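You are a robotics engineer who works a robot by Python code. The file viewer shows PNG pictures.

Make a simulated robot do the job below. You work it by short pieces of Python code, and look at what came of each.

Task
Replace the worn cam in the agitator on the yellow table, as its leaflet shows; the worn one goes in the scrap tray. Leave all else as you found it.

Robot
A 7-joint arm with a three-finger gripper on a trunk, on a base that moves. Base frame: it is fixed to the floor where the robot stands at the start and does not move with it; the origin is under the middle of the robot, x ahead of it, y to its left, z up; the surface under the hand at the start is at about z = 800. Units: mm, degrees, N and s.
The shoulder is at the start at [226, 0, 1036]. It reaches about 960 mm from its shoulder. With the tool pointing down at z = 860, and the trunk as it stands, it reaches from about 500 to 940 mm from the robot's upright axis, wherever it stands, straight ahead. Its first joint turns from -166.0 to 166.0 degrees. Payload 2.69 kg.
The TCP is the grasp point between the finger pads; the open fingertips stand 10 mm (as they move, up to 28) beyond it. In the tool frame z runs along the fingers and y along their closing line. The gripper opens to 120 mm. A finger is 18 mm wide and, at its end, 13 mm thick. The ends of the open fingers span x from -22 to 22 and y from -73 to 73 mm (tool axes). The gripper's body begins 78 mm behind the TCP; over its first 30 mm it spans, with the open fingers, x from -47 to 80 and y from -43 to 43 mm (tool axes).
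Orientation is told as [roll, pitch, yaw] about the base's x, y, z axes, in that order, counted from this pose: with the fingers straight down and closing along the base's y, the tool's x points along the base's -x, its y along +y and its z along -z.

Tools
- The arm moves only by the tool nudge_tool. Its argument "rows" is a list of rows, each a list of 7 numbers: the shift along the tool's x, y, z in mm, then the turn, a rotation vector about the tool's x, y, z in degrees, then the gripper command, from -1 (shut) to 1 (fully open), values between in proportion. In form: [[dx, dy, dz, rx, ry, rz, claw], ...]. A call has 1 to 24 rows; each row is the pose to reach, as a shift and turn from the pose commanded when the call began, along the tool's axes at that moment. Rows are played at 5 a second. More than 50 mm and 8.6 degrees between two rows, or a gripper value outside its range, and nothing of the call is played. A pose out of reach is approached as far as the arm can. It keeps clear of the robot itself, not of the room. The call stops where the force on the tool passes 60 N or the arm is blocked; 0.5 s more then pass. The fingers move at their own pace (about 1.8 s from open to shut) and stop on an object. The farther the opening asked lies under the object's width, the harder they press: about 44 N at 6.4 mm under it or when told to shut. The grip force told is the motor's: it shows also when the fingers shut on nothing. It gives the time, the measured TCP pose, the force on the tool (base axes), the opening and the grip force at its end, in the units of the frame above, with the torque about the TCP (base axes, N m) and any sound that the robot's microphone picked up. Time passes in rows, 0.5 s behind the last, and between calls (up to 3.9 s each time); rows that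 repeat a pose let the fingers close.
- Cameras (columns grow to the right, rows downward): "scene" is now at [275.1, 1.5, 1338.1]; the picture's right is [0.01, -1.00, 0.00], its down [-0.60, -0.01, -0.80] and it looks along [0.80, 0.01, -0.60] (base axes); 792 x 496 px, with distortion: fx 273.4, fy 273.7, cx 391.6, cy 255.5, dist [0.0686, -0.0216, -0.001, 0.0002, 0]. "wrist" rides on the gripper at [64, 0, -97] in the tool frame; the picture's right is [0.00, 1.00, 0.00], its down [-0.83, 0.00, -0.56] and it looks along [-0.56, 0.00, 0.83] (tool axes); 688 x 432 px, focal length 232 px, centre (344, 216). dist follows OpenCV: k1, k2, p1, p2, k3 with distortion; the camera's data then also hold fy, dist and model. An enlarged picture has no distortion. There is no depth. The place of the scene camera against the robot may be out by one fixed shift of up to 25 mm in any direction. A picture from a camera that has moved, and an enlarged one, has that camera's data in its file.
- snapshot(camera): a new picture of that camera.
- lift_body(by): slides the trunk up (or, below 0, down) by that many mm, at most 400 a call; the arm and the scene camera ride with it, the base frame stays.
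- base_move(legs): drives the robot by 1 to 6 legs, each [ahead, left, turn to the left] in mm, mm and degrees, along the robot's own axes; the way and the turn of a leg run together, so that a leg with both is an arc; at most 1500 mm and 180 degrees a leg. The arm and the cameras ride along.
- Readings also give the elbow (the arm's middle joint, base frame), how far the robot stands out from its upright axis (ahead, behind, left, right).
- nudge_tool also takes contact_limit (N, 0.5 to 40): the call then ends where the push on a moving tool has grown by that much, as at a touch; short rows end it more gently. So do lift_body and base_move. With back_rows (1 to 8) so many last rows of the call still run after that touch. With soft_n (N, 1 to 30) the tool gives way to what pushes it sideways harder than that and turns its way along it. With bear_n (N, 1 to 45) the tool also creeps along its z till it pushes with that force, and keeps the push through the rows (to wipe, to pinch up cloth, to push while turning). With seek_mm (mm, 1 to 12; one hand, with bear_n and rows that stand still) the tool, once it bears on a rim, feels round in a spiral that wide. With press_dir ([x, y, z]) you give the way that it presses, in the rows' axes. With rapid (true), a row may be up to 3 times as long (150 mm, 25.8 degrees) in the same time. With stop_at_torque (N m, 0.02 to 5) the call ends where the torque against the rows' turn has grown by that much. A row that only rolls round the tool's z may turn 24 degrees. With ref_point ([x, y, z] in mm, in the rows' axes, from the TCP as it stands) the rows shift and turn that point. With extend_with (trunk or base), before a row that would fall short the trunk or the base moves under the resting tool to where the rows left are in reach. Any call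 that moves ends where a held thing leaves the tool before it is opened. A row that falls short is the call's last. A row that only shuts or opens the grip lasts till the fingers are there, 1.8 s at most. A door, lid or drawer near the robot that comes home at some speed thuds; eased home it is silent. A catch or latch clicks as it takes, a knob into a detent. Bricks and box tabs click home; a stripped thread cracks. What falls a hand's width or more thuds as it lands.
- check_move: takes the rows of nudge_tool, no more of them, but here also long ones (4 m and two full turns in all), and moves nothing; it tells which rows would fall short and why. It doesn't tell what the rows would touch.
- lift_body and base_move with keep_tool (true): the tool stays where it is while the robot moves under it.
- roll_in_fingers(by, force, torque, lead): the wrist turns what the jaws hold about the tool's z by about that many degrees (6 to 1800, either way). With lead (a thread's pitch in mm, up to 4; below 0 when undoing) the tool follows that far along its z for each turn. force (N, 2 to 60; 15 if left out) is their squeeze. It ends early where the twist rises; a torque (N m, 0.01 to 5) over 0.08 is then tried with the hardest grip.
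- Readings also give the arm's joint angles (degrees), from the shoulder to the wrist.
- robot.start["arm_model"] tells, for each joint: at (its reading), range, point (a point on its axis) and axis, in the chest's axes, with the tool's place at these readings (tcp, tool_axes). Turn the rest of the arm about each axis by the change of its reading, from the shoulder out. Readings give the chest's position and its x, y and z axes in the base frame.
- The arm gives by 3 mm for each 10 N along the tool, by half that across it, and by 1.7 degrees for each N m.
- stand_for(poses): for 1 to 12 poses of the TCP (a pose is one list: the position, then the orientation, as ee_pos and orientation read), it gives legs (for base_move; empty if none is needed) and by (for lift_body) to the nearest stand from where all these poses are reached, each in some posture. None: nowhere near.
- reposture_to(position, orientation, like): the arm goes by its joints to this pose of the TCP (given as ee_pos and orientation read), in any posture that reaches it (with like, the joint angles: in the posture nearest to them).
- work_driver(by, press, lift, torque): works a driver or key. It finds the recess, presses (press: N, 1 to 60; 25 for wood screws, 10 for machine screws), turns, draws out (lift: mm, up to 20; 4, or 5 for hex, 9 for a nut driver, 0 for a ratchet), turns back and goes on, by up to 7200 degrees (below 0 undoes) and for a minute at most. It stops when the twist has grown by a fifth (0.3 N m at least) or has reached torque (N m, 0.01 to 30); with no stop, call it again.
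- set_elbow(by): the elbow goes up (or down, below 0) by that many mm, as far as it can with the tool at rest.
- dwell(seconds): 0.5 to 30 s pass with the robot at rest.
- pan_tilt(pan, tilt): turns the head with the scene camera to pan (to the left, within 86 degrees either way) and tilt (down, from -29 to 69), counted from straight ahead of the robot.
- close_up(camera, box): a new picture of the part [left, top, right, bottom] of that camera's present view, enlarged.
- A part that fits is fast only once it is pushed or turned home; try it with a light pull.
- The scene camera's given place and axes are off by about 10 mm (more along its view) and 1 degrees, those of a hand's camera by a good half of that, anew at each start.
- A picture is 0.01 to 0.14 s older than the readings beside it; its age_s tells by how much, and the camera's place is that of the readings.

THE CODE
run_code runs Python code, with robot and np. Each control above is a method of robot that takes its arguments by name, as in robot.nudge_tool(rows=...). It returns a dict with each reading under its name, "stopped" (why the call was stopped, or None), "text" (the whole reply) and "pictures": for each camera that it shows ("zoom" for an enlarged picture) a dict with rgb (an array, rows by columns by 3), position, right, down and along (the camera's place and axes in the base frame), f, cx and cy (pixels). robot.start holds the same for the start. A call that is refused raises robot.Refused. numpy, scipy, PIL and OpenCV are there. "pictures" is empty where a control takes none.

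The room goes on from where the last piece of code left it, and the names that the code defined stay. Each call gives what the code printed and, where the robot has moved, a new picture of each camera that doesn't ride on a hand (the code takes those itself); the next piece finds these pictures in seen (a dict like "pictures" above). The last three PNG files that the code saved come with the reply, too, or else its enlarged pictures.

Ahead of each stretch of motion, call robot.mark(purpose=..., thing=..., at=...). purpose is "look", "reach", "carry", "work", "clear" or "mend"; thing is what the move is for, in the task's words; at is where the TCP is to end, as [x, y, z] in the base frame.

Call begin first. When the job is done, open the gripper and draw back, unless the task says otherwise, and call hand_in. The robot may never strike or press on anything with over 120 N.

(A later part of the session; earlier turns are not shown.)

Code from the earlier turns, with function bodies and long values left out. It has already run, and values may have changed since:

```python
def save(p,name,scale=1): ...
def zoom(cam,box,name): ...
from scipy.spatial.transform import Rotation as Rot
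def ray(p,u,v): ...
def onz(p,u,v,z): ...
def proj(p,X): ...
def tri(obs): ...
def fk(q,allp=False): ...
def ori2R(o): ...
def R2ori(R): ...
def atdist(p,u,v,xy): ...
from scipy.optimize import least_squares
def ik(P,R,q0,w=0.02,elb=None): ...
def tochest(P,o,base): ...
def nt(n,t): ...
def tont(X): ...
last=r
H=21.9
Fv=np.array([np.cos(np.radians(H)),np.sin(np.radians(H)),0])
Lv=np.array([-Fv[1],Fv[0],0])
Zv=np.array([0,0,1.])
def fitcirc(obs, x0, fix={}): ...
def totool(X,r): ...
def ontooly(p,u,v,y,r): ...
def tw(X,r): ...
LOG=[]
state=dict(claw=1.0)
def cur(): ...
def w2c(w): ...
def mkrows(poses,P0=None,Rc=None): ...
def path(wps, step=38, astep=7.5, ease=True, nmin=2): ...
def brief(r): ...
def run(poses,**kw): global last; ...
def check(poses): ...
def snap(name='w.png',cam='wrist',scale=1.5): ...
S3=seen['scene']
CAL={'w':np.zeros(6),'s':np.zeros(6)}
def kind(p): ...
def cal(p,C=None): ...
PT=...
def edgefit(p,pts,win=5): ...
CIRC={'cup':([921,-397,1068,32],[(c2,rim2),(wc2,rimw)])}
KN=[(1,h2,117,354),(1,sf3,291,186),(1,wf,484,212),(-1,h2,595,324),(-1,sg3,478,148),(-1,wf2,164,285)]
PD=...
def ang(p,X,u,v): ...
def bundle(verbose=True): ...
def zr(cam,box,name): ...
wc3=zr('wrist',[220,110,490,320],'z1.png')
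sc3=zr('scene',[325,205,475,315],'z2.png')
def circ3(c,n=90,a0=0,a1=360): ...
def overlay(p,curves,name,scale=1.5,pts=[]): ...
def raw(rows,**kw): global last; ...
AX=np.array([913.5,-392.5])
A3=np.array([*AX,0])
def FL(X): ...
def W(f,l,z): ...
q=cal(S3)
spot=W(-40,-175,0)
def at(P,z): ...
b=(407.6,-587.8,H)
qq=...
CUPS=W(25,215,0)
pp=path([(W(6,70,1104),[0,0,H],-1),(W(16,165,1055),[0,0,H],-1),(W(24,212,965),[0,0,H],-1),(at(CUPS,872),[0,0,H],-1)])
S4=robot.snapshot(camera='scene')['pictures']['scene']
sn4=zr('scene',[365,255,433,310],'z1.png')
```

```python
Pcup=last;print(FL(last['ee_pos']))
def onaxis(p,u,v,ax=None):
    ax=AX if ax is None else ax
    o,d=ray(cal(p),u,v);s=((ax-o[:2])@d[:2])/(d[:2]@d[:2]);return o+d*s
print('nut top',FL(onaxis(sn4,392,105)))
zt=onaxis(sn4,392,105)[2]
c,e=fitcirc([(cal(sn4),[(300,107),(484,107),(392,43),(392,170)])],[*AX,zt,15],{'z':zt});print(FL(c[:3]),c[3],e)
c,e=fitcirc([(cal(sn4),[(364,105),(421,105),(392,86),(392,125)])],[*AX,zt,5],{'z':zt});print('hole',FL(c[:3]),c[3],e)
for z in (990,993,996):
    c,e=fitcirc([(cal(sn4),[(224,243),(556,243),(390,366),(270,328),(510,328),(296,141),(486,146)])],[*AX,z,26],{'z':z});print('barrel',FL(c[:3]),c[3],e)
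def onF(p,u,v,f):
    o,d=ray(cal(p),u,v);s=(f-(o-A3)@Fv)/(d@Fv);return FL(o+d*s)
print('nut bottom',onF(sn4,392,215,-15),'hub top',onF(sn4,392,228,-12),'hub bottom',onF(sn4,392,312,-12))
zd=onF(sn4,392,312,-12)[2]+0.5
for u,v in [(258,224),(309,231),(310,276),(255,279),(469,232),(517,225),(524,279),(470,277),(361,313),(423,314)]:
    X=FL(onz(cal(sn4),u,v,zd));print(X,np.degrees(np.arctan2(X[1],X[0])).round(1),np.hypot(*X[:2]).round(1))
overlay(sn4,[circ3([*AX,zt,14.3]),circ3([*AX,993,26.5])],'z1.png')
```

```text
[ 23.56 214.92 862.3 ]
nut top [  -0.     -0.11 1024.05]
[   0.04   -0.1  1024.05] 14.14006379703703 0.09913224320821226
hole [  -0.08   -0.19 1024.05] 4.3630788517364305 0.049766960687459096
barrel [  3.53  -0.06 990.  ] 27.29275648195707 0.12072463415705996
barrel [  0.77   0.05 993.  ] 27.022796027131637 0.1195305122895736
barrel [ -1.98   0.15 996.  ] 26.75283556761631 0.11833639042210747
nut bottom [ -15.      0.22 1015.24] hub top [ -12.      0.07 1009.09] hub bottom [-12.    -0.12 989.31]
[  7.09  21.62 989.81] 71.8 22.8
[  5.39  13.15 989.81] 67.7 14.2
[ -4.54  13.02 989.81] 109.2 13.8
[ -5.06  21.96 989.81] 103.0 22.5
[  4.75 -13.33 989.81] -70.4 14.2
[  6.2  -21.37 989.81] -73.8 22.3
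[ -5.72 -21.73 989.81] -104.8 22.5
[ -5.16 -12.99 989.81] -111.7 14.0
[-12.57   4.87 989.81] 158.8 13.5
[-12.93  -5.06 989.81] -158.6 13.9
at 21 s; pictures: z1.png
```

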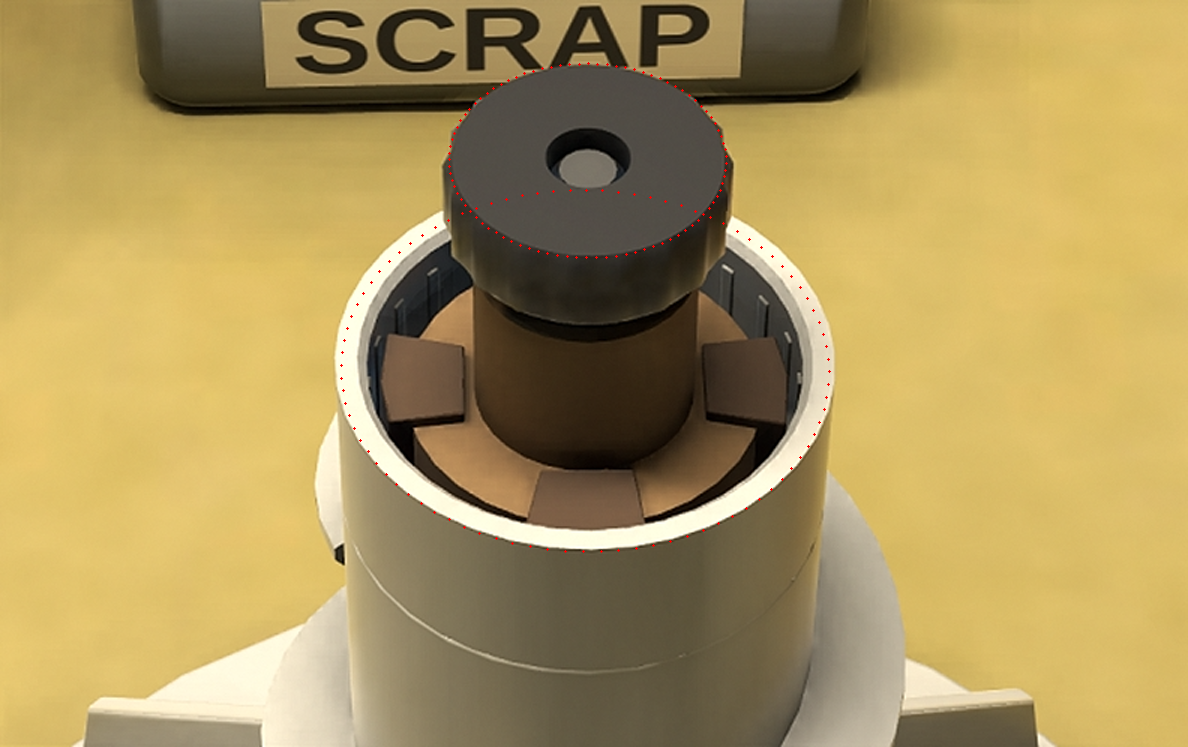

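```python
CMD=[np.array(last['ee_pos'],float),ori2R(last['orientation'])]
def cur(): return CMD[0].copy(),CMD[1].copy()
def resync():
    CMD[0]=np.array(last['ee_pos'],float);CMD[1]=ori2R(last['orientation'])
def raw(rows,**kw):
    global last
    rows=[[float(x) for x in row] for row in rows]
    r=robot.nudge_tool(rows=rows,**kw);last=r;state['claw']=rows[-1][6];LOG.append(r);brief(r)
    if r['stopped'] or 'bear_n' in kw or 'soft_n' in kw: resync()
    else:
        CMD[0]=CMD[0]+CMD[1]@np.array(rows[-1][:3]);CMD[1]=CMD[1]@Rot.from_rotvec(rows[-1][3:6],degrees=True).as_matrix()
    print('  FL meas',FL(r['ee_pos']),'cmd',FL(CMD[0]),R2ori(CMD[1]))
    return r
def run(poses,**kw): return raw(mkrows(poses),**kw)
P0,Rc=cur();f0,l0,_=FL(P0)
robot.mark(purpose='clear',thing='cup',at=at(P0,925).tolist())
state['claw']=w2c(80)
pp=path([(at(P0,925),[0,0,H],w2c(80)),(W(f0*.8,l0*.8,1020),[0,0,H],w2c(70)),(W(6,80,1072),[0,0,H],w2c(55)),(W(0,8,1072),[0,0,H],w2c(50)),(W(0,0,1056),[0,0,H],w2c(50)),(W(0,0,1039),[0,0,H],w2c(50))],step=36)
for a,b,c in pp:print(FL(a),c)
r=raw([[0,0,0,0,0,0,w2c(80)]])
robot.mark(purpose='reach',thing='nut',at=W(0,0,1039).tolist())
r=run(pp)
wn5=zr('wrist',[270,120,440,260],'z1.png');sn5=zr('scene',[350,235,450,310],'z2.png')
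```

```text
[ 23.56 214.92 883.63] 0.33333333333333326
[ 23.56 214.92 910.35] 0.33333333333333326
[ 23.39 213.28 941.06] 0.3071507722725321
[ 22.1  201.03 976.  ] 0.2511233590294167
[  19.86  180.72 1009.12] 0.19129747709185274
[  16.73  156.48 1035.39] 0.11208363174946764
[  11.62  122.78 1059.21] 0.021257180105039963
[   6.73   86.63 1071.62] -0.06677461148879008
[   2.97   49.94 1072.  ] -0.11567580170149694
[   0.31   17.12 1072.  ] -0.15203126759982372
[  -0.      0.57 1060.1 ] -0.16666666666666663
[  -0.    0. 1039.] -0.16666666666666663
stopped: None
t 22.2 | ee_pos [855.9, -182.8, 859.8] | orientation [-0.1, 0.1, 21.9] | wrist_force [-0.8, 0.0, -0.3] | ft_torque [0.0, -0.01, 0.0] | width 80.2 | grasp_force 0.0 | joint angles [-93.9, 96.3, 83.9, 123.5, 81.2, 91.6, 149.8] | elbow [494.8, -167.7, 1081.3] | chest position [525.7, -539.8, 1037.5]
  > mean force: [0.06, 0.09, 0.35]
  > joints allow a turn about the tool's z of: [20.0, -190.0]
  FL meas [ 24.77 216.05 859.8 ] cmd [ 23.56 214.92 862.3 ] [ 0.   0.1 21.9]
stopped: None
t 25.1 | ee_pos [913.5, -392.5, 1036.4] | orientation [0.2, 0.1, 22.1] | wrist_force [0.3, 0.6, -0.5] | ft_torque [-0.02, -0.02, -0.02] | width 50.1 | grasp_force 0.0 | joint angles [-71.7, 114.6, 59.8, 125.4, 52.5, 97.9, 116.7] | elbow [628.1, -178.0, 1202.1] | chest position [525.7, -539.9, 1037.0]
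  > joints allow a turn about the tool's z of: [60.0, -10.0]
  FL meas [   0.     0.  1036.4] cmd [  -0.   -0. 1039.] [ 0.   0.  21.9]
at 25 s; pictures: scene, z1.png, z2.png
```

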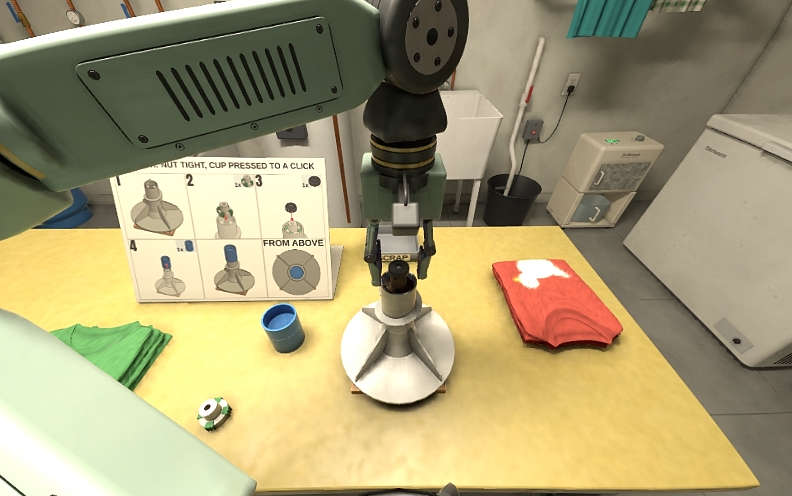

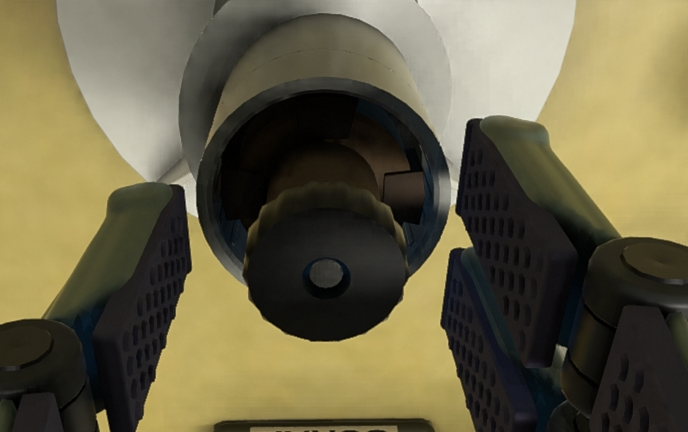

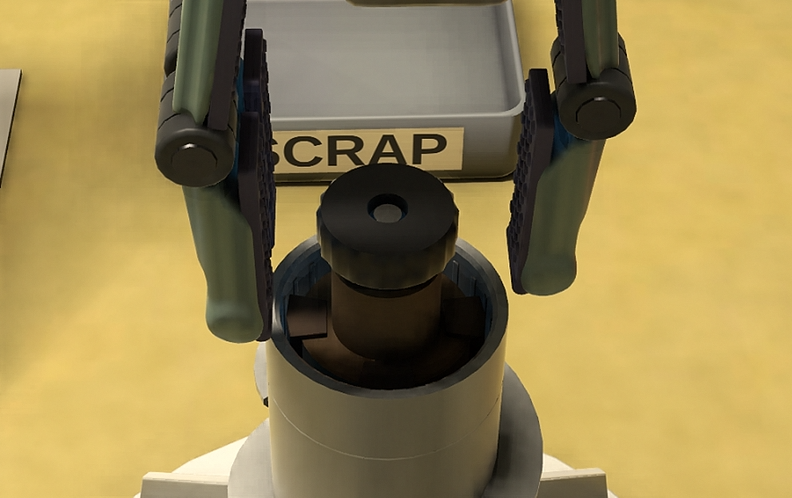

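```python
def triC(obs):
    X,e=tri([(cal(p),u,v) for p,u,v in obs]);return X,np.round(e,2)
X,e=triC([(wn5,327,279),(sn5,387,208)]);print('nut',FL(X),e,totool(X,last))
for n,a,b in [('L+',(468,119),(270,338)),('R+',(182,185),(517,292))]:
    X,e=triC([(wn5,*a),(sn5,*b)]);print(n,totool(X,last),e)
for u,v,y in [(468,119,25.5),(456,210,25.5),(450,249,25.5),(442,322,25.5),(183,185,-25.5),(192,270,-25.5)]:
    print(ontooly(cal(wn5),u,v,y,last))
for z in (1022,1024,1026):
    c,e=fitcirc([(cal(wn5),[(197,190),(451,185),(325,76),(233,110),(415,108),(243,285),(410,278)])],[*AX,z-30,26],{'z':z-30});print('barrel',FL(c[:3]),c[3],e, 'nut',FL(onz(cal(wn5),327,279,z)),FL(onz(cal(sn5),387,208,z)))
```

```text
nut [  -1.81    0.68 1026.12] [0.87 0.87] [ 1.79  0.65 10.29]
L+ [25.25 24.88 24.12] [0.61 0.61]
R+ [ 10.99 -26.38  27.35] [1.37 1.37]
[24.95 25.5  24.25]
[ 7.51 25.5  24.67]
[-1.27 25.5  25.59]
[-17.79  25.5   24.59]
[  9.62 -25.5   30.96]
[ -9.3 -25.5  31. ]
barrel [  0.88   1.74 992.  ] 27.282447660319143 0.17865797007493292 nut [   1.01    1.69 1022.  ] [   2.12   -0.32 1022.  ]
barrel [ -0.1    1.68 994.  ] 26.889143088685366 0.1760824315701403 nut [  -0.24    1.61 1024.  ] [   0.07   -0.24 1024.  ]
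barrel [ -1.08   1.62 996.  ] 26.495838528104716 0.17350689306534475 nut [  -1.49    1.54 1026.  ] [  -1.98   -0.17 1026.  ]
at 25 s; pictures: none, as the robot has not moved
```

```python
PD2=[(13,1,1,wn5,468,119),(13,-1,1,wn5,456,210),(-13,1,1,wn5,450,249),(-13,-1,1,wn5,442,322),(0,1,-1,wn5,183,185),(0,-1,-1,wn5,192,270),
(13,1,1,sn5,270,337),(0,1,-1,sn5,516,291),
(13,1,1,wc3,491,107),(13,-1,1,wc3,477,168),(-13,1,1,wc3,470,196),(0,1,-1,wc3,178,150),(0,-1,-1,wc3,187,207)]
KN2=[(1,sn5,190,160),(-1,sn5,599,113),(1,wn5,672,262),(-1,wn5,8,352),(1,sc3,192,207),(-1,sc3,590,174),(1,wc3,660,212),(-1,wc3,32,269)]
PT['nut']=[(wn5,327,279),(sn5,387,208),(sn4,392,105)]
PT.pop('I',None)
CIRC['barrel']=([*AX,994,27],[(wn5,[(197,190),(451,185),(325,76),(233,110),(415,108)]),(sn4,[(224,243),(556,243),(390,366),(270,328),(510,328)])])
def bundle():
    keys=list(PT);ck=list(CIRC);NH=9
    x0=np.concatenate([CAL['w'],CAL['s'],[24,14,-51,8.8,28,0.5,13,55.7,19.5]]+[tri([(cal(p),u,v) for p,u,v in PT[k]])[0] for k in keys]+[CIRC[k][0] for k in ck])
    def f(x,parts=False):
        C={'w':x[:6],'s':x[6:12]};kx,ky,kz,a,zt,yp,off,Ll,w0=x[12:12+NH];res={};cache={};o=12+NH
        def cp(p):
            if id(p) not in cache:cache[id(p)]=cal(p,C)
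            return cache[id(p)]
        def tip(p):
            hw=p['r']['width']/2;return hw,zt-Ll+np.sqrt(max(Ll**2-(hw-w0)**2,1))
        for i,k in enumerate(keys):
            X=x[o+3*i:o+3+3*i];res[k]=np.concatenate([ang(cp(p),X,u,v)/(4 if p['f']<300 else 3) for p,u,v in PT[k]])
        j=o+3*len(keys)
        for i,k in enumerate(ck):
            c=x[j+4*i:j+4*i+4];rr=[]
            for p,pts in CIRC[k][1]:
                for u,v in pts:
                    X=onz(cp(p),u,v,c[2]);rr.append((np.hypot(*(X[:2]-c[:2]))-c[3])/1.0)
            res['c'+k]=np.array(rr)
        res['kn']=np.concatenate([ang(cp(p),tw([kx if s>0 else kx-off,s*(tip(p)[0]+ky),tip(p)[1]+kz],p['r']),u,v)/4 for s,p,u,v in KN+KN2])
        res['pd']=np.concatenate([ang(cp(p),tw([xc/13*off+sa*a,s*(tip(p)[0]+yp),tip(p)[1]],p['r']),u,v)/4 for xc,sa,s,p,u,v in PD+PD2])
        res['prior']=np.concatenate([x[:3]/4,x[3:6]/0.5,x[6:9]/20,x[9:12]/1.0,[(zt-28)/1,(yp-.5)/1,(off-13)/0.3,(a-8.5)/1,(Ll-56)/5,(w0-19.5)/5]])
        return res if parts else np.concatenate(list(res.values()))
    s=least_squares(f,x0);x=s.x;CAL['w']=x[:6].copy();CAL['s']=x[6:12].copy()
    sd=np.sqrt(np.diag(np.linalg.inv(s.jac.T@s.jac)));o=12+NH
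    print('w',x[:6],sd[:6]);print('s',x[6:12],sd[6:12]);print('hand',x[12:o])
    rs=f(x,True);out={}
    for i,k in enumerate(keys):out[k]=x[o+3*i:o+3+3*i];print(k,FL(out[k]),np.abs(rs[k]).max().round(1))
    j=o+3*len(keys)
    for i,k in enumerate(ck):out[k]=x[j+4*i:j+4*i+4];print(k,FL(out[k][:3]),out[k][3],sd[j+4*i:j+4*i+4],np.abs(rs['c'+k]).max().round(1))
    print(np.abs(rs['kn']).reshape(-1,3).max(1).round(1),np.abs(rs['pd']).reshape(-1,3).max(1).round(1));return out
B=bundle();print(totool(B['nut'],last))
```

```text
w [-2.9  -3.89 -2.37 -0.12 -0.12  0.05] [0.53 0.9  1.33 0.28 0.21 0.11]
s [-5.64 30.59 16.15  0.48  0.28  0.57] [1.78 2.26 2.24 0.3  0.26 0.18]
hand [ 22.77  16.39 -50.57   9.1   27.88   1.44  13.32  46.79  21.2 ]
A [125.2  144.59 802.73] 0.5
B [ 270.86  142.32 1069.85] 0.2
C [308.37 142.03 811.98] 0.7
D [1192.88   48.83  669.98] 0.2
E [-106.34  294.15  834.78] 0.4
G [224.58 219.45 988.02] 0.2
H [155.33 220.24 862.5 ] 0.1
nut [   0.62    1.65 1025.76] 0.7
cup [   1.76    0.47 1059.27] 30.74308796758826 [0.89 0.47 1.68 0.34] 0.7
barrel [  0.85   1.35 994.75] 27.222263825835576 [1.49 0.74 2.35 0.63] 0.8
[0.5 0.8 1.9 2.5 1.7 1.9 1.3 0.6 1.7 0.9 1.3 0.3 1.5 3.3] [1.5 0.9 0.7 0.6 1.5 1.1 0.5 0.5 0.5 0.4 0.9 0.9 0.7 1.  1.5 1.8 0.9 0.5
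 1.2 1.5 1.4 3.3 3. ]
[-0.64  1.61 10.64]
at 25 s; pictures: none, as the robot has not moved
```

```python
resync()
robot.mark(purpose='reach',thing='nut',at=W(0.7,0.9,1039.5).tolist())
r=raw([[-0.7,0.9,-3.1,0,0,0,w2c(38)]])
robot.mark(purpose='work',thing='nut',at=W(0.7,0.9,1041.5).tolist())
r=robot.roll_in_fingers(by=-360,force=30,torque=1.5,lead=-2);last=r;brief(r);resync()
sn6=zr('scene',[365,255,433,310],'z1.png');wn6=zr('wrist',[270,120,440,260],'z2.png')
```

```text
stopped: None
t 25.8 | ee_pos [913.8, -390.1, 1040.0] | orientation [0.0, 0.1, 22.1] | wrist_force [0.0, -0.6, 0.6] | ft_torque [-0.03, -0.02, 0.0] | width 37.7 | grasp_force 0.4 | joint angles [-71.8, 114.5, 59.5, 124.7, 52.3, 98.3, 117.2] | elbow [628.1, -178.0, 1202.1] | chest position [525.7, -539.8, 1037.0]
  > joints allow a turn about the tool's z of: [60.0, -10.0]
  FL meas [   1.17    2.11 1040.  ] cmd [   0.7     0.89 1039.5 ] [ 0.2  0.1 22.1]
stopped: None
t 98.7 | ee_pos [914.2, -391.7, 1048.7] | orientation [-0.3, -0.6, 12.5] | wrist_force [-0.5, 0.0, -0.6] | ft_torque [-0.02, 0.01, -0.04] | width 42.6 | grasp_force 0.1 | joint angles [-67.7, 108.4, 55.9, 124.2, 54.8, 104.6, 122.3] | elbow [652.0, -167.9, 1170.5] | chest position [525.7, -539.9, 1037.3]
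  > mean force: [-0.18, -0.08, 0.04]
  > fingers rolled: -170.0
  > strokes: 6
at 99 s; pictures: scene, z1.png, z2.png
```

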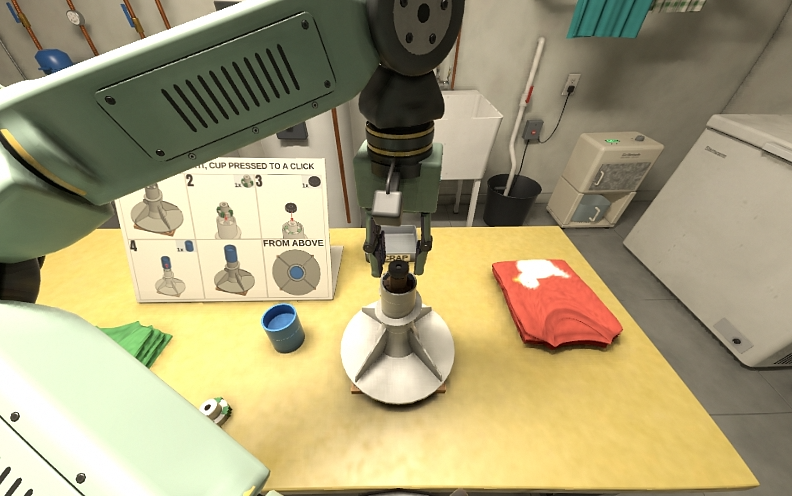

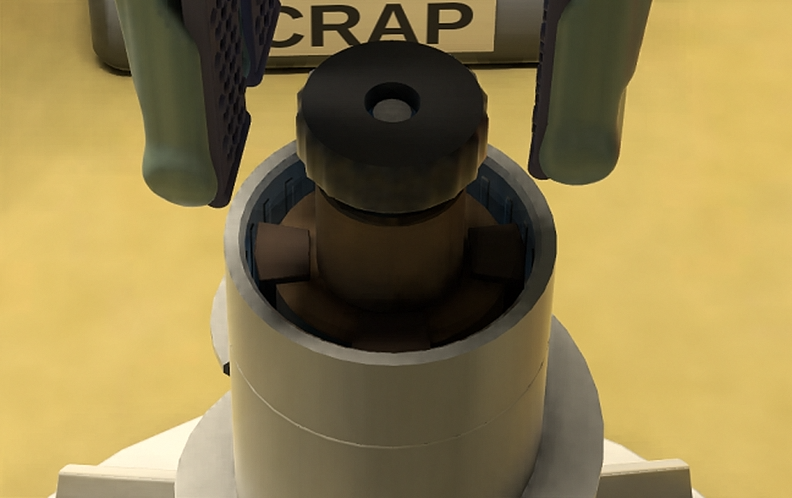

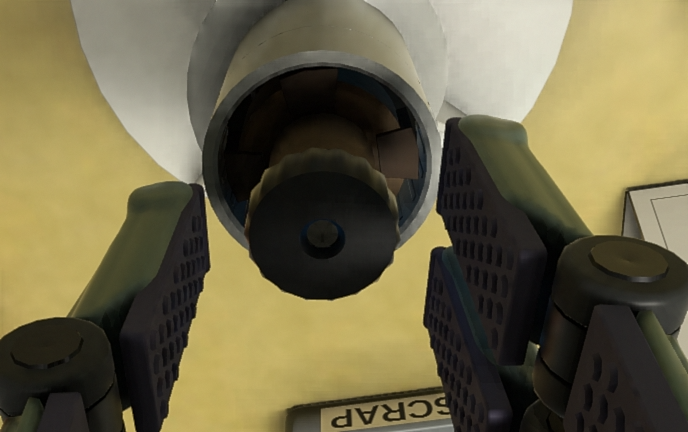

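```python
print(r['text'])
print('nut top',FL(onaxis(sn6,392,102.5)))
for a in (-20,-40,-60,-90,-140,-200,-280,45):
    print(a,robot.check_move(rows=[[0,0,8,0,0,0,-0.3],[0,0,8,0,0,a/2,-0.3],[0,0,8,0,0,a,-0.3]])['text'])
```

```text
t: 98.7
ee_pos: [914.2, -391.7, 1048.7]
orientation: [-0.3, -0.6, 12.5]
wrist_force: [-0.5, 0.0, -0.6]
mean force: [-0.18, -0.08, 0.04]
ft_torque: [-0.02, 0.01, -0.04]
width: 42.6
grasp_force: 0.1
joint angles: [-67.7, 108.4, 55.9, 124.2, 54.8, 104.6, 122.3]
elbow: [652.0, -167.9, 1170.5]
trunk travel left (down, up): [-615.0, -2.0]
robot x, y, heading: [407.6, -587.8, 21.9]
stands out: [590.0, 306.0, 364.0, 306.0]
chest position: [525.7, -539.9, 1037.3]
chest axes: [[0.9282, 0.3721, 0.0], [-0.3721, 0.9282, 0.0], [0.0, 0.0, 1.0]]
head pan, tilt: [-0.1, 42.1]
fingers rolled: -170.0
strokes: 6
nut top [   0.03    0.65 1026.29]
-20 every row is in reach
-40 every row is in reach
-60 every row is in reach
-90 every row is in reach
-140 every row is in reach
-200 every row is in reach
-280 every row is in reach
45 every row is in reach
at 99 s; pictures: scene
```

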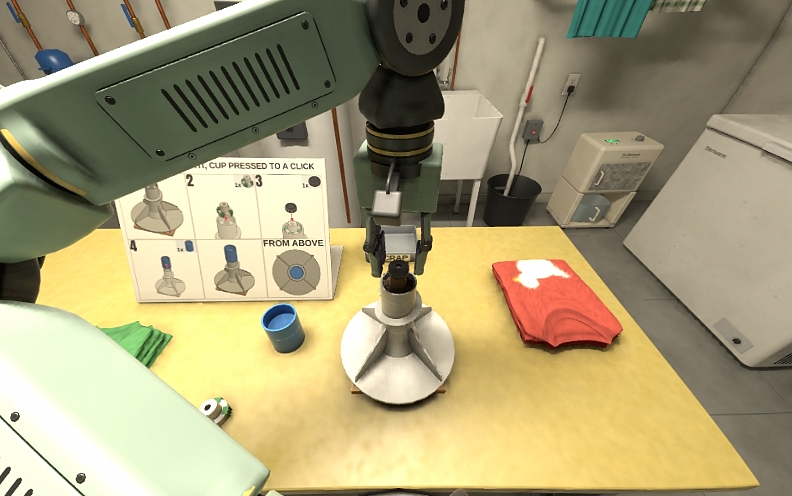

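```python
AXN=W(0.7,0.9,0)
def yawR(y): return ori2R([0,0,y])
Y0=H-40
robot.mark(purpose='reach',thing='nut',at=at(AXN,1040).tolist())
pp=path([(at(AXN,1040),[0,0,Y0],w2c(40))],ease=False)
pp.append((pp[-1][0],pp[-1][1],-1))
r=run(pp)
robot.mark(purpose='work',thing='nut',at=at(AXN,1041).tolist())
angs=np.array([8,24,46,70,94,118,142,166,190,214,238,262,284,300])*0.999
r=raw([[0,0,-1.25*a/360,0,0,-a,-1] for a in angs],stop_at_torque=1.2)
sn7=zr('scene',[355,245,443,315],'z1.png');wn7=zr('wrist',[270,120,440,260],'z2.png')
```

```text
stopped: None
t 101.0 | ee_pos [913.4, -391.2, 1039.2] | orientation [0.0, -0.5, -18.0] | wrist_force [-0.5, 2.7, -0.3] | ft_torque [0.07, -0.01, 0.03] | width 29.1 | grasp_force 36.4 | joint angles [-65.1, 104.0, 55.4, 125.2, 57.3, 107.8, 150.1] | elbow [666.0, -157.5, 1145.2] | chest position [525.7, -539.7, 1037.9]
  > joints allow a turn about the tool's z of: [20.0, -60.0]
  FL meas [   0.39    1.24 1039.2 ] cmd [   0.7    0.9 1040. ] [  0.    0.  -18.1]
stopped: None
t 104.3 | ee_pos [915.7, -390.1, 1040.5] | orientation [0.0, 0.3, -78.0] | wrist_force [3.1, 4.4, 0.8] | ft_torque [0.12, 0.01, -0.01] | width 29.1 | grasp_force 44.1 | joint angles [-71.4, 114.0, 59.2, 124.7, 52.8, 99.0, -143.2] | elbow [631.5, -180.3, 1198.6] | chest position [525.4, -539.5, 1037.0]
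  > joints allow a turn about the tool's z of: [320.0, -10.0]
  FL meas [   2.94    1.41 1040.5 ] cmd [   0.7     0.9  1041.04] [  0.    0.  -78.4]
at 104 s; pictures: scene, z1.png, z2.png
```

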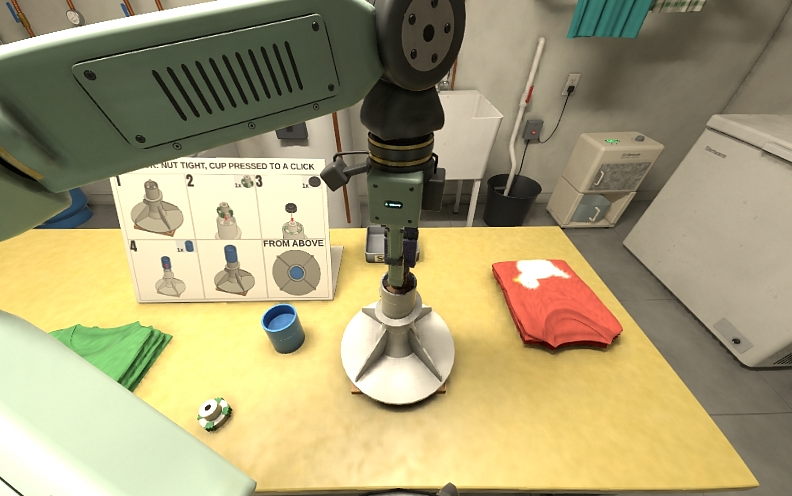

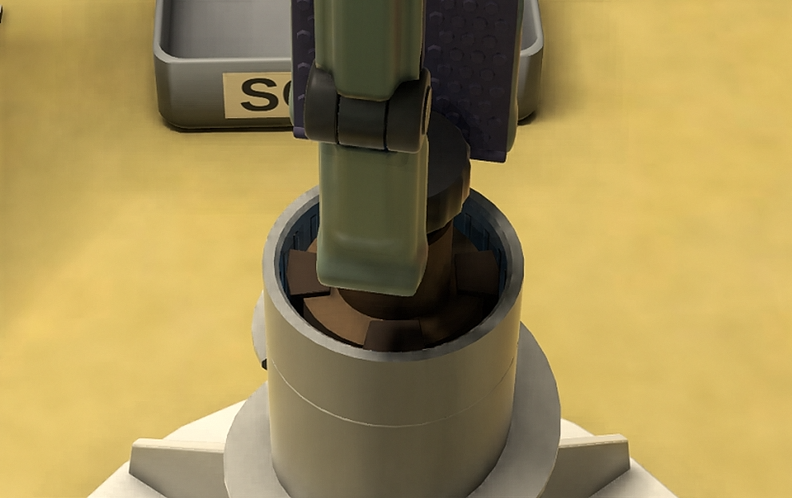

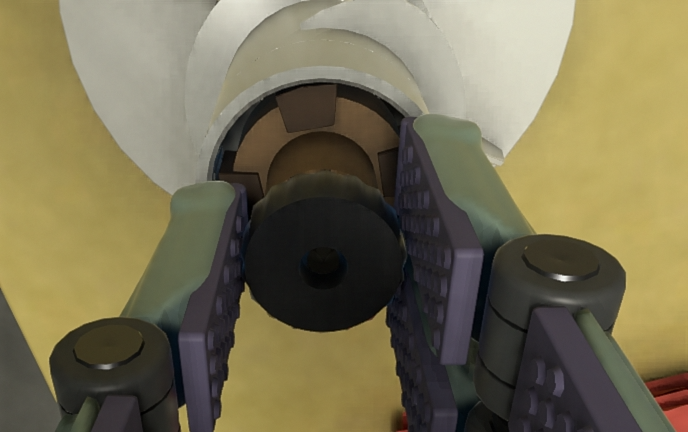

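```python
PT['nut7']=[(wn7,323.5,265)]
PT.pop('nut7')
CIRC['barrel'][1].append((wn7,[(320,66),(270,74),(228,106),(208,160),(380,78),(415,103)]))
CIRC['barrel'][1].append((wn6,[(203,160),(440,155),(322,51),(238,88),(405,86),(240,242)]))
CIRC['barrel'][1].append((sn7,[(262,262),(524,262),(393,361),(300,332),(487,332)]))
B=bundle()
overlay(wn7,[circ3(B['barrel'])],'z1.png');overlay(wn6,[circ3(B['barrel'])],'z2.png');overlay(wn5,[circ3(B['barrel'])],'z3.png')
ax=B['barrel'][:2]
for p,u,v in [(sn4,392,105),(sn6,392,102.5),(wn5,327,279),(wn6,323.5,238),(wn7,323.5,265)]:print(FL(onaxis(p,u,v,ax)),totool(onaxis(p,u,v,ax),p['r']))
```

```text
w [-2.99 -3.73 -2.33 -0.08 -0.07  0.06] [0.53 0.89 1.28 0.27 0.21 0.11]
s [-5.52 30.27 16.28  0.43  0.25  0.61] [1.75 2.19 2.22 0.29 0.25 0.17]
hand [ 22.68  16.39 -50.5    9.09  27.82   1.42  13.31  46.84  21.16]
A [124.95 144.82 802.89] 0.5
B [ 270.4   142.26 1069.92] 0.2
C [307.72 142.2  812.25] 0.7
D [1180.37   48.99  674.28] 0.2
E [-106.57  294.12  835.43] 0.4
G [224.41 219.5  988.04] 0.2
H [155.12 220.36 862.68] 0.2
nut [   0.78    1.69 1025.61] 0.6
cup [   1.78    0.53 1059.28] 30.7240419277484 [0.82 0.44 1.55 0.32] 0.7
barrel [  2.86   1.06 991.98] 27.573365487416613 [0.5  0.31 1.42 0.3 ] 1.6
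[0.5 0.8 1.9 2.5 1.7 1.9 1.2 0.6 1.7 0.9 1.3 0.3 1.5 3.3] [1.5 0.9 0.8 0.6 1.6 1.2 0.6 0.5 0.6 0.4 1.  0.9 0.8 1.  1.5 1.8 0.9 0.4
 1.1 1.5 1.4 3.2 3. ]
[   2.84    0.71 1023.27] [  21.   -214.21 -160.93]
[   2.84    0.64 1023.59] [-1.58  0.6  25.12]
[   2.8     2.02 1022.5 ] [-2.83  1.96 13.9 ]
[   2.81    0.75 1023.34] [-1.53  0.7  25.37]
[   1.6     1.23 1023.72] [-0.5  -1.29 16.78]
at 104 s; pictures: z1.png, z2.png, z3.png
```

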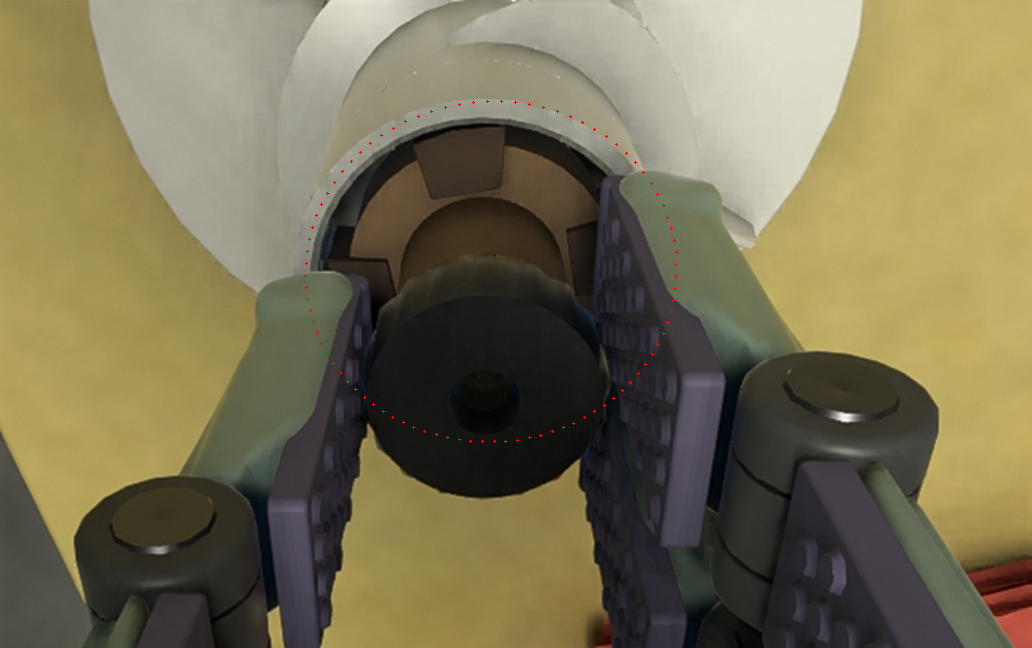

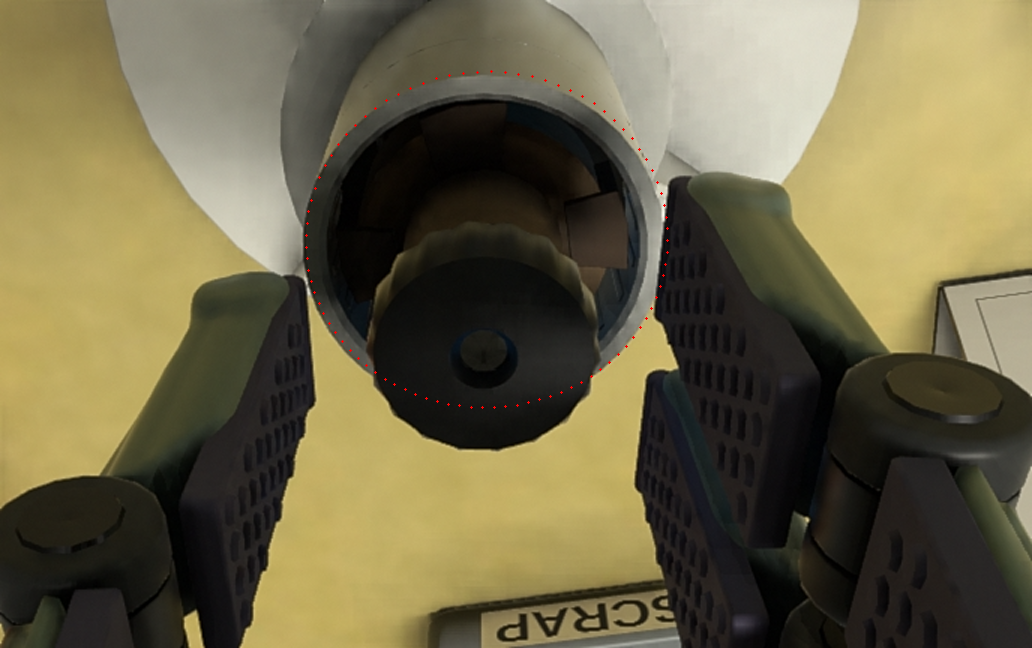

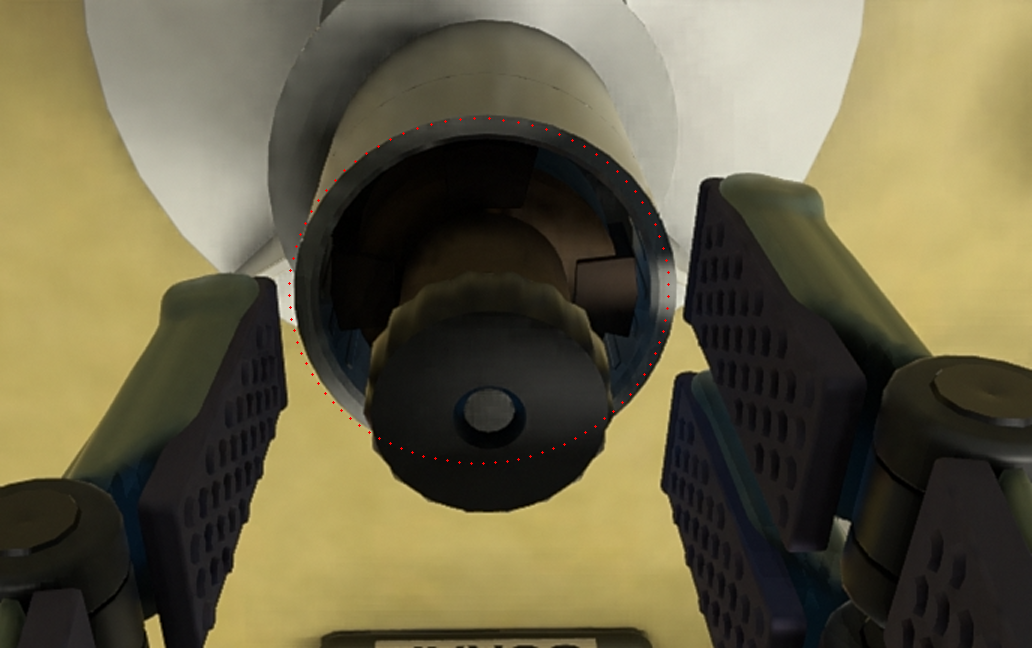

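```python
AXN=W(2.3,1.2,0)
def spin(total,P1,claw,first=None,step=23.5,lead=0):
    # rows that roll about the vertical through the TCP by 'total' degrees (tool z), ending at P1
    P0,Rc=cur();d=Rc.T@(np.array(P1)-P0)
    n=int(np.ceil(abs(total)/step))+2
    v=np.ones(n);v[0]=0.35;v[1]=0.8;v[-1]=0.4;v[-2]=0.8
    while v.max()/v.sum()*abs(total)>step: v=np.insert(v,2,1.0)
    u=np.cumsum(v)/v.sum()
    rows=[] if first is None else [[0,0,0,0,0,0,first]]
    return rows+[[*(d*x),0,0,total*x,claw] for x in u]
robot.mark(purpose='work',thing='nut',at=at(AXN,1040.5).tolist())
r=raw(spin(305,at(AXN,1040.5),w2c(38),first=w2c(38)))
sn8=zr('scene',[365,255,433,310],'z1.png');wn8=zr('wrist',[270,120,440,260],'z2.png')
```

```text
stopped: None
t 108.6 | ee_pos [914.6, -390.4, 1040.0] | orientation [-0.2, -0.1, -23.3] | wrist_force [0.7, -0.4, -0.5] | ft_torque [0.0, 0.0, 0.03] | width 37.7 | grasp_force 0.0 | joint angles [-65.7, 105.1, 56.0, 124.8, 56.8, 107.1, 156.2] | elbow [660.5, -160.8, 1149.6] | chest position [525.1, -539.7, 1037.4]
  > joints allow a turn about the tool's z of: [20.0, -50.0]
  FL meas [   1.8     1.54 1040.  ] cmd [   2.3    1.2 1040.5] [  0.    0.  -23.4]
at 109 s; pictures: scene, z1.png, z2.png
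```

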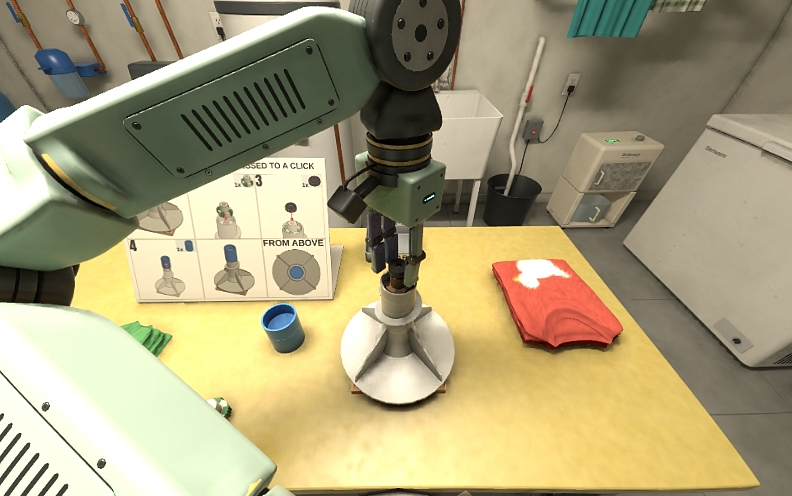

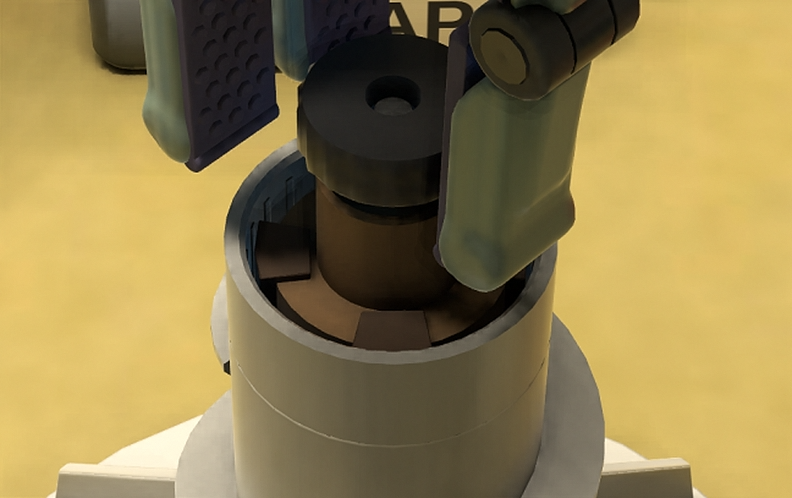

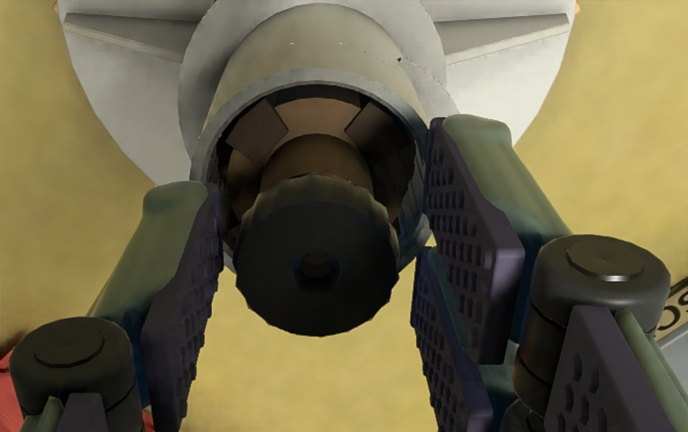

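```python
AXN=W(2.0,0.9,0);zn=1040.5;turned=300
def undo_stroke(zn,pull=2.5):
    rows=spin(-305,at(AXN,zn+1.7),-1,first=-1)
    rows[-2][2]-=pull*0.4;rows[-1][2]-=pull
    rows.append(list(rows[-1]))
    return raw(rows,stop_at_torque=1.0)
robot.mark(purpose='work',thing='nut',at=at(AXN,zn+4).tolist())
r=undo_stroke(zn);zn+=1.7;turned+=305
wn9=zr('wrist',[270,120,440,260],'z2.png')
```

```text
stopped: None
t 112.8 | ee_pos [915.4, -388.6, 1040.5] | orientation [-0.1, 0.2, -78.4] | wrist_force [-2.7, 1.6, -7.7] | ft_torque [0.28, 0.07, -0.02] | width 29.2 | grasp_force 44.1 | joint angles [-72.8, 115.9, 60.1, 124.8, 51.8, 96.9, -141.2] | elbow [622.3, -185.0, 1210.2] | chest position [526.7, -540.6, 1036.9]
  > joints allow a turn about the tool's z of: [320.0, 0.0]
  FL meas [   3.22    2.91 1040.5 ] cmd [   2.     0.9 1044.7] [  0.    0.  -78.4]
at 113 s; pictures: scene, z2.png
```

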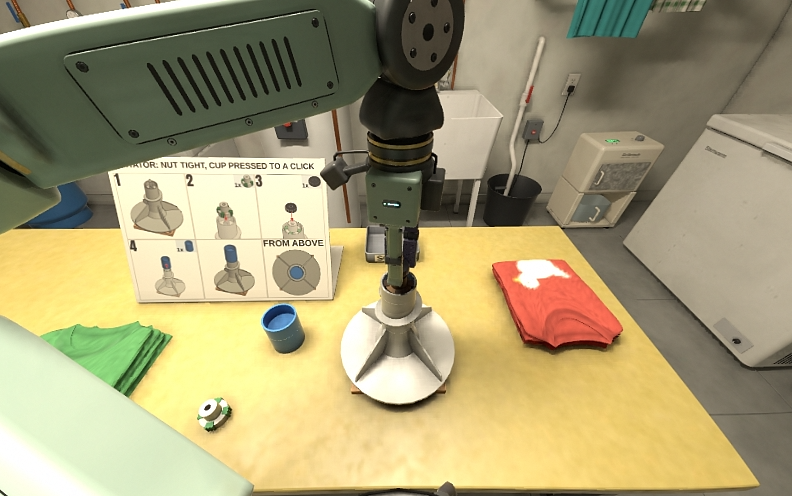

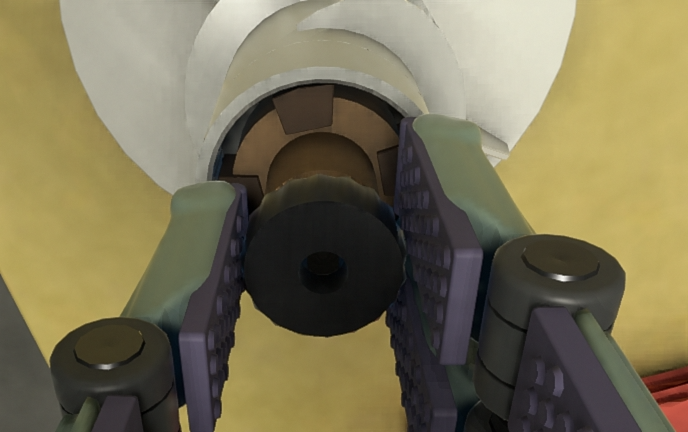

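```python
for i in range(2):
    robot.mark(purpose='work',thing='nut',at=at(AXN,zn+4).tolist())
    r=raw(spin(305,at(AXN,zn),w2c(38),first=w2c(38)))
    p=zr('scene',[365,250,433,305],f'z{i+1}.png')
    r=undo_stroke(zn);zn+=1.7;turned+=305
    fz=r.get('mean force',r['wrist_force'])[2];print('turned',turned,'fz',fz)
    if r['stopped'] or fz>-3.0: break
wn10=zr('wrist',[270,120,440,260],'z3.png')
```

```text
stopped: None
t 117.1 | ee_pos [914.5, -390.3, 1042.5] | orientation [-0.2, -0.2, -23.3] | wrist_force [-0.1, -0.1, -0.1] | ft_torque [-0.02, 0.02, -0.01] | width 38.3 | grasp_force 0.1 | joint angles [-64.5, 103.8, 54.8, 124.5, 57.0, 108.8, 155.2] | elbow [669.8, -159.3, 1145.3] | chest position [525.3, -540.1, 1036.9]
  > joints allow a turn about the tool's z of: [20.0, -60.0]
  FL meas [   1.75    1.67 1042.5 ] cmd [   2.     0.9 1042.2] [  0.    0.  -23.4]
stopped: None
t 121.3 | ee_pos [915.6, -388.1, 1044.4] | orientation [0.1, 0.0, -78.0] | wrist_force [1.0, 3.1, -4.2] | ft_torque [0.23, 0.05, -0.04] | width 28.8 | grasp_force 43.6 | joint angles [-71.9, 114.8, 59.3, 124.6, 52.2, 98.2, -142.5] | elbow [627.4, -183.0, 1204.3] | chest position [526.4, -539.2, 1038.6]
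  > joints allow a turn about the tool's z of: [320.0, -10.0]
  FL meas [   3.59    3.3  1044.4 ] cmd [   2.     0.9 1046.4] [  0.    0.  -78.4]
turned 910 fz -4.2
stopped: None
t 126.2 | ee_pos [915.8, -391.7, 1044.5] | orientation [-0.3, 0.0, -23.5] | wrist_force [0.1, 0.2, -0.7] | ft_torque [0.0, 0.02, 0.01] | width 38.3 | grasp_force 0.1 | joint angles [-65.6, 105.6, 55.9, 124.3, 56.3, 107.1, 156.5] | elbow [661.0, -163.8, 1154.3] | chest position [526.1, -539.6, 1038.7]
  > joints allow a turn about the tool's z of: [20.0, -50.0]
  FL meas [   2.43   -0.12 1044.5 ] cmd [   2.     0.9 1043.9] [  0.    0.  -23.4]
stopped: None
t 130.5 | ee_pos [914.7, -389.4, 1044.4] | orientation [-0.1, 0.2, -78.0] | wrist_force [0.3, -0.2, -8.1] | ft_torque [0.03, -0.01, -0.04] | width 29.0 | grasp_force 43.4 | joint angles [-73.1, 117.1, 60.1, 124.2, 50.9, 96.5, -140.9] | elbow [622.0, -189.5, 1218.4] | chest position [526.3, -539.5, 1038.5]
  > joints allow a turn about the tool's z of: [320.0, 0.0]
  FL meas [   2.27    2.43 1044.4 ] cmd [   2.     0.9 1048.1] [  0.    0.  -78.4]
turned 1215 fz -8.1
at 130 s; pictures: scene, z1.png, z2.png, z3.png
```

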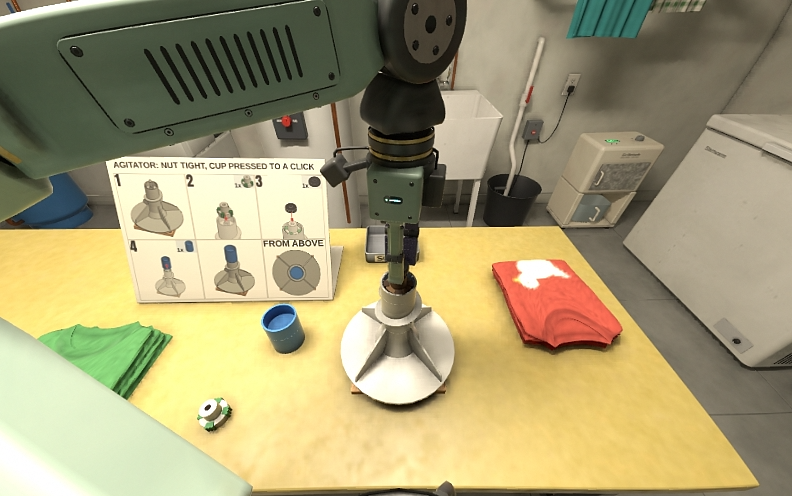

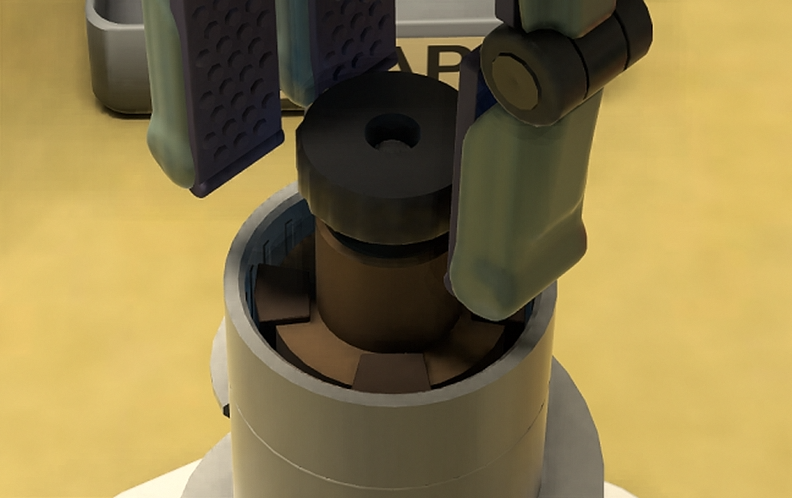

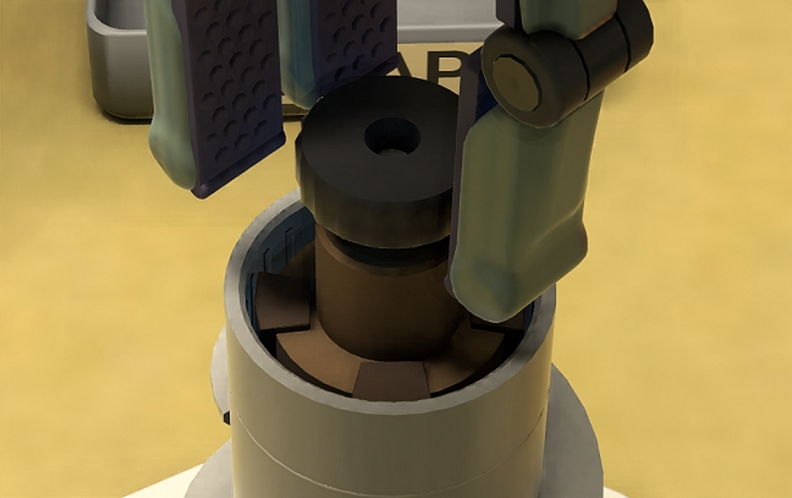

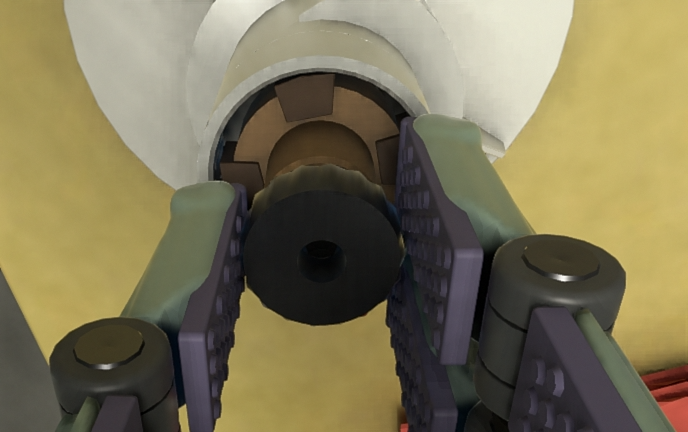

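```python
def undo_stroke(zn,pull=2.5):
    rows=spin(-305,at(AXN,zn+1.3),-1,first=-1)
    rows[-2][2]-=pull*0.4;rows[-1][2]-=pull
    rows.append(list(rows[-1]))
    return raw(rows,stop_at_torque=1.0)
zn=1044.5
for i in range(2):
    robot.mark(purpose='work',thing='nut',at=at(AXN,zn+4).tolist())
    r=raw(spin(305,at(AXN,zn),w2c(38),first=w2c(38)))
    p=zr('scene',[365,250,433,305],f'z{i+1}.png')
    r=undo_stroke(zn,3);zn+=1.3;turned+=305
    fz=r.get('mean force',r['wrist_force'])[2];print('turned',turned,'fz',fz)
    if r['stopped'] or fz>-3.0: break
wn10=zr('wrist',[270,120,440,260],'z3.png')
```

```text
stopped: None
t 134.8 | ee_pos [914.6, -389.8, 1044.4] | orientation [-0.3, -0.2, -23.3] | wrist_force [0.4, 0.5, -0.5] | ft_torque [0.01, -0.04, -0.01] | width 38.4 | grasp_force 0.1 | joint angles [-65.0, 104.8, 55.4, 124.3, 56.7, 107.9, 155.8] | elbow [666.1, -162.8, 1151.1] | chest position [525.9, -539.7, 1038.8]
  > joints allow a turn about the tool's z of: [20.0, -60.0]
  FL meas [   2.03    2.09 1044.4 ] cmd [   2.     0.9 1044.5] [  0.    0.  -23.4]
stopped: None
t 139.1 | ee_pos [914.9, -390.5, 1048.8] | orientation [0.0, 0.1, -78.3] | wrist_force [0.1, -0.2, -0.9] | ft_torque [-0.01, 0.01, 0.03] | width 28.8 | grasp_force 44.0 | joint angles [-72.1, 115.6, 59.0, 123.8, 51.4, 98.4, -141.8] | elbow [627.8, -184.0, 1211.6] | chest position [526.2, -539.5, 1038.2]
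  > joints allow a turn about the tool's z of: [320.0, -10.0]
  FL meas [   2.04    1.33 1048.8 ] cmd [   2.     0.9 1048.8] [  0.    0.  -78.4]
turned 1520 fz -0.9
at 139 s; pictures: scene, z1.png, z3.png
```

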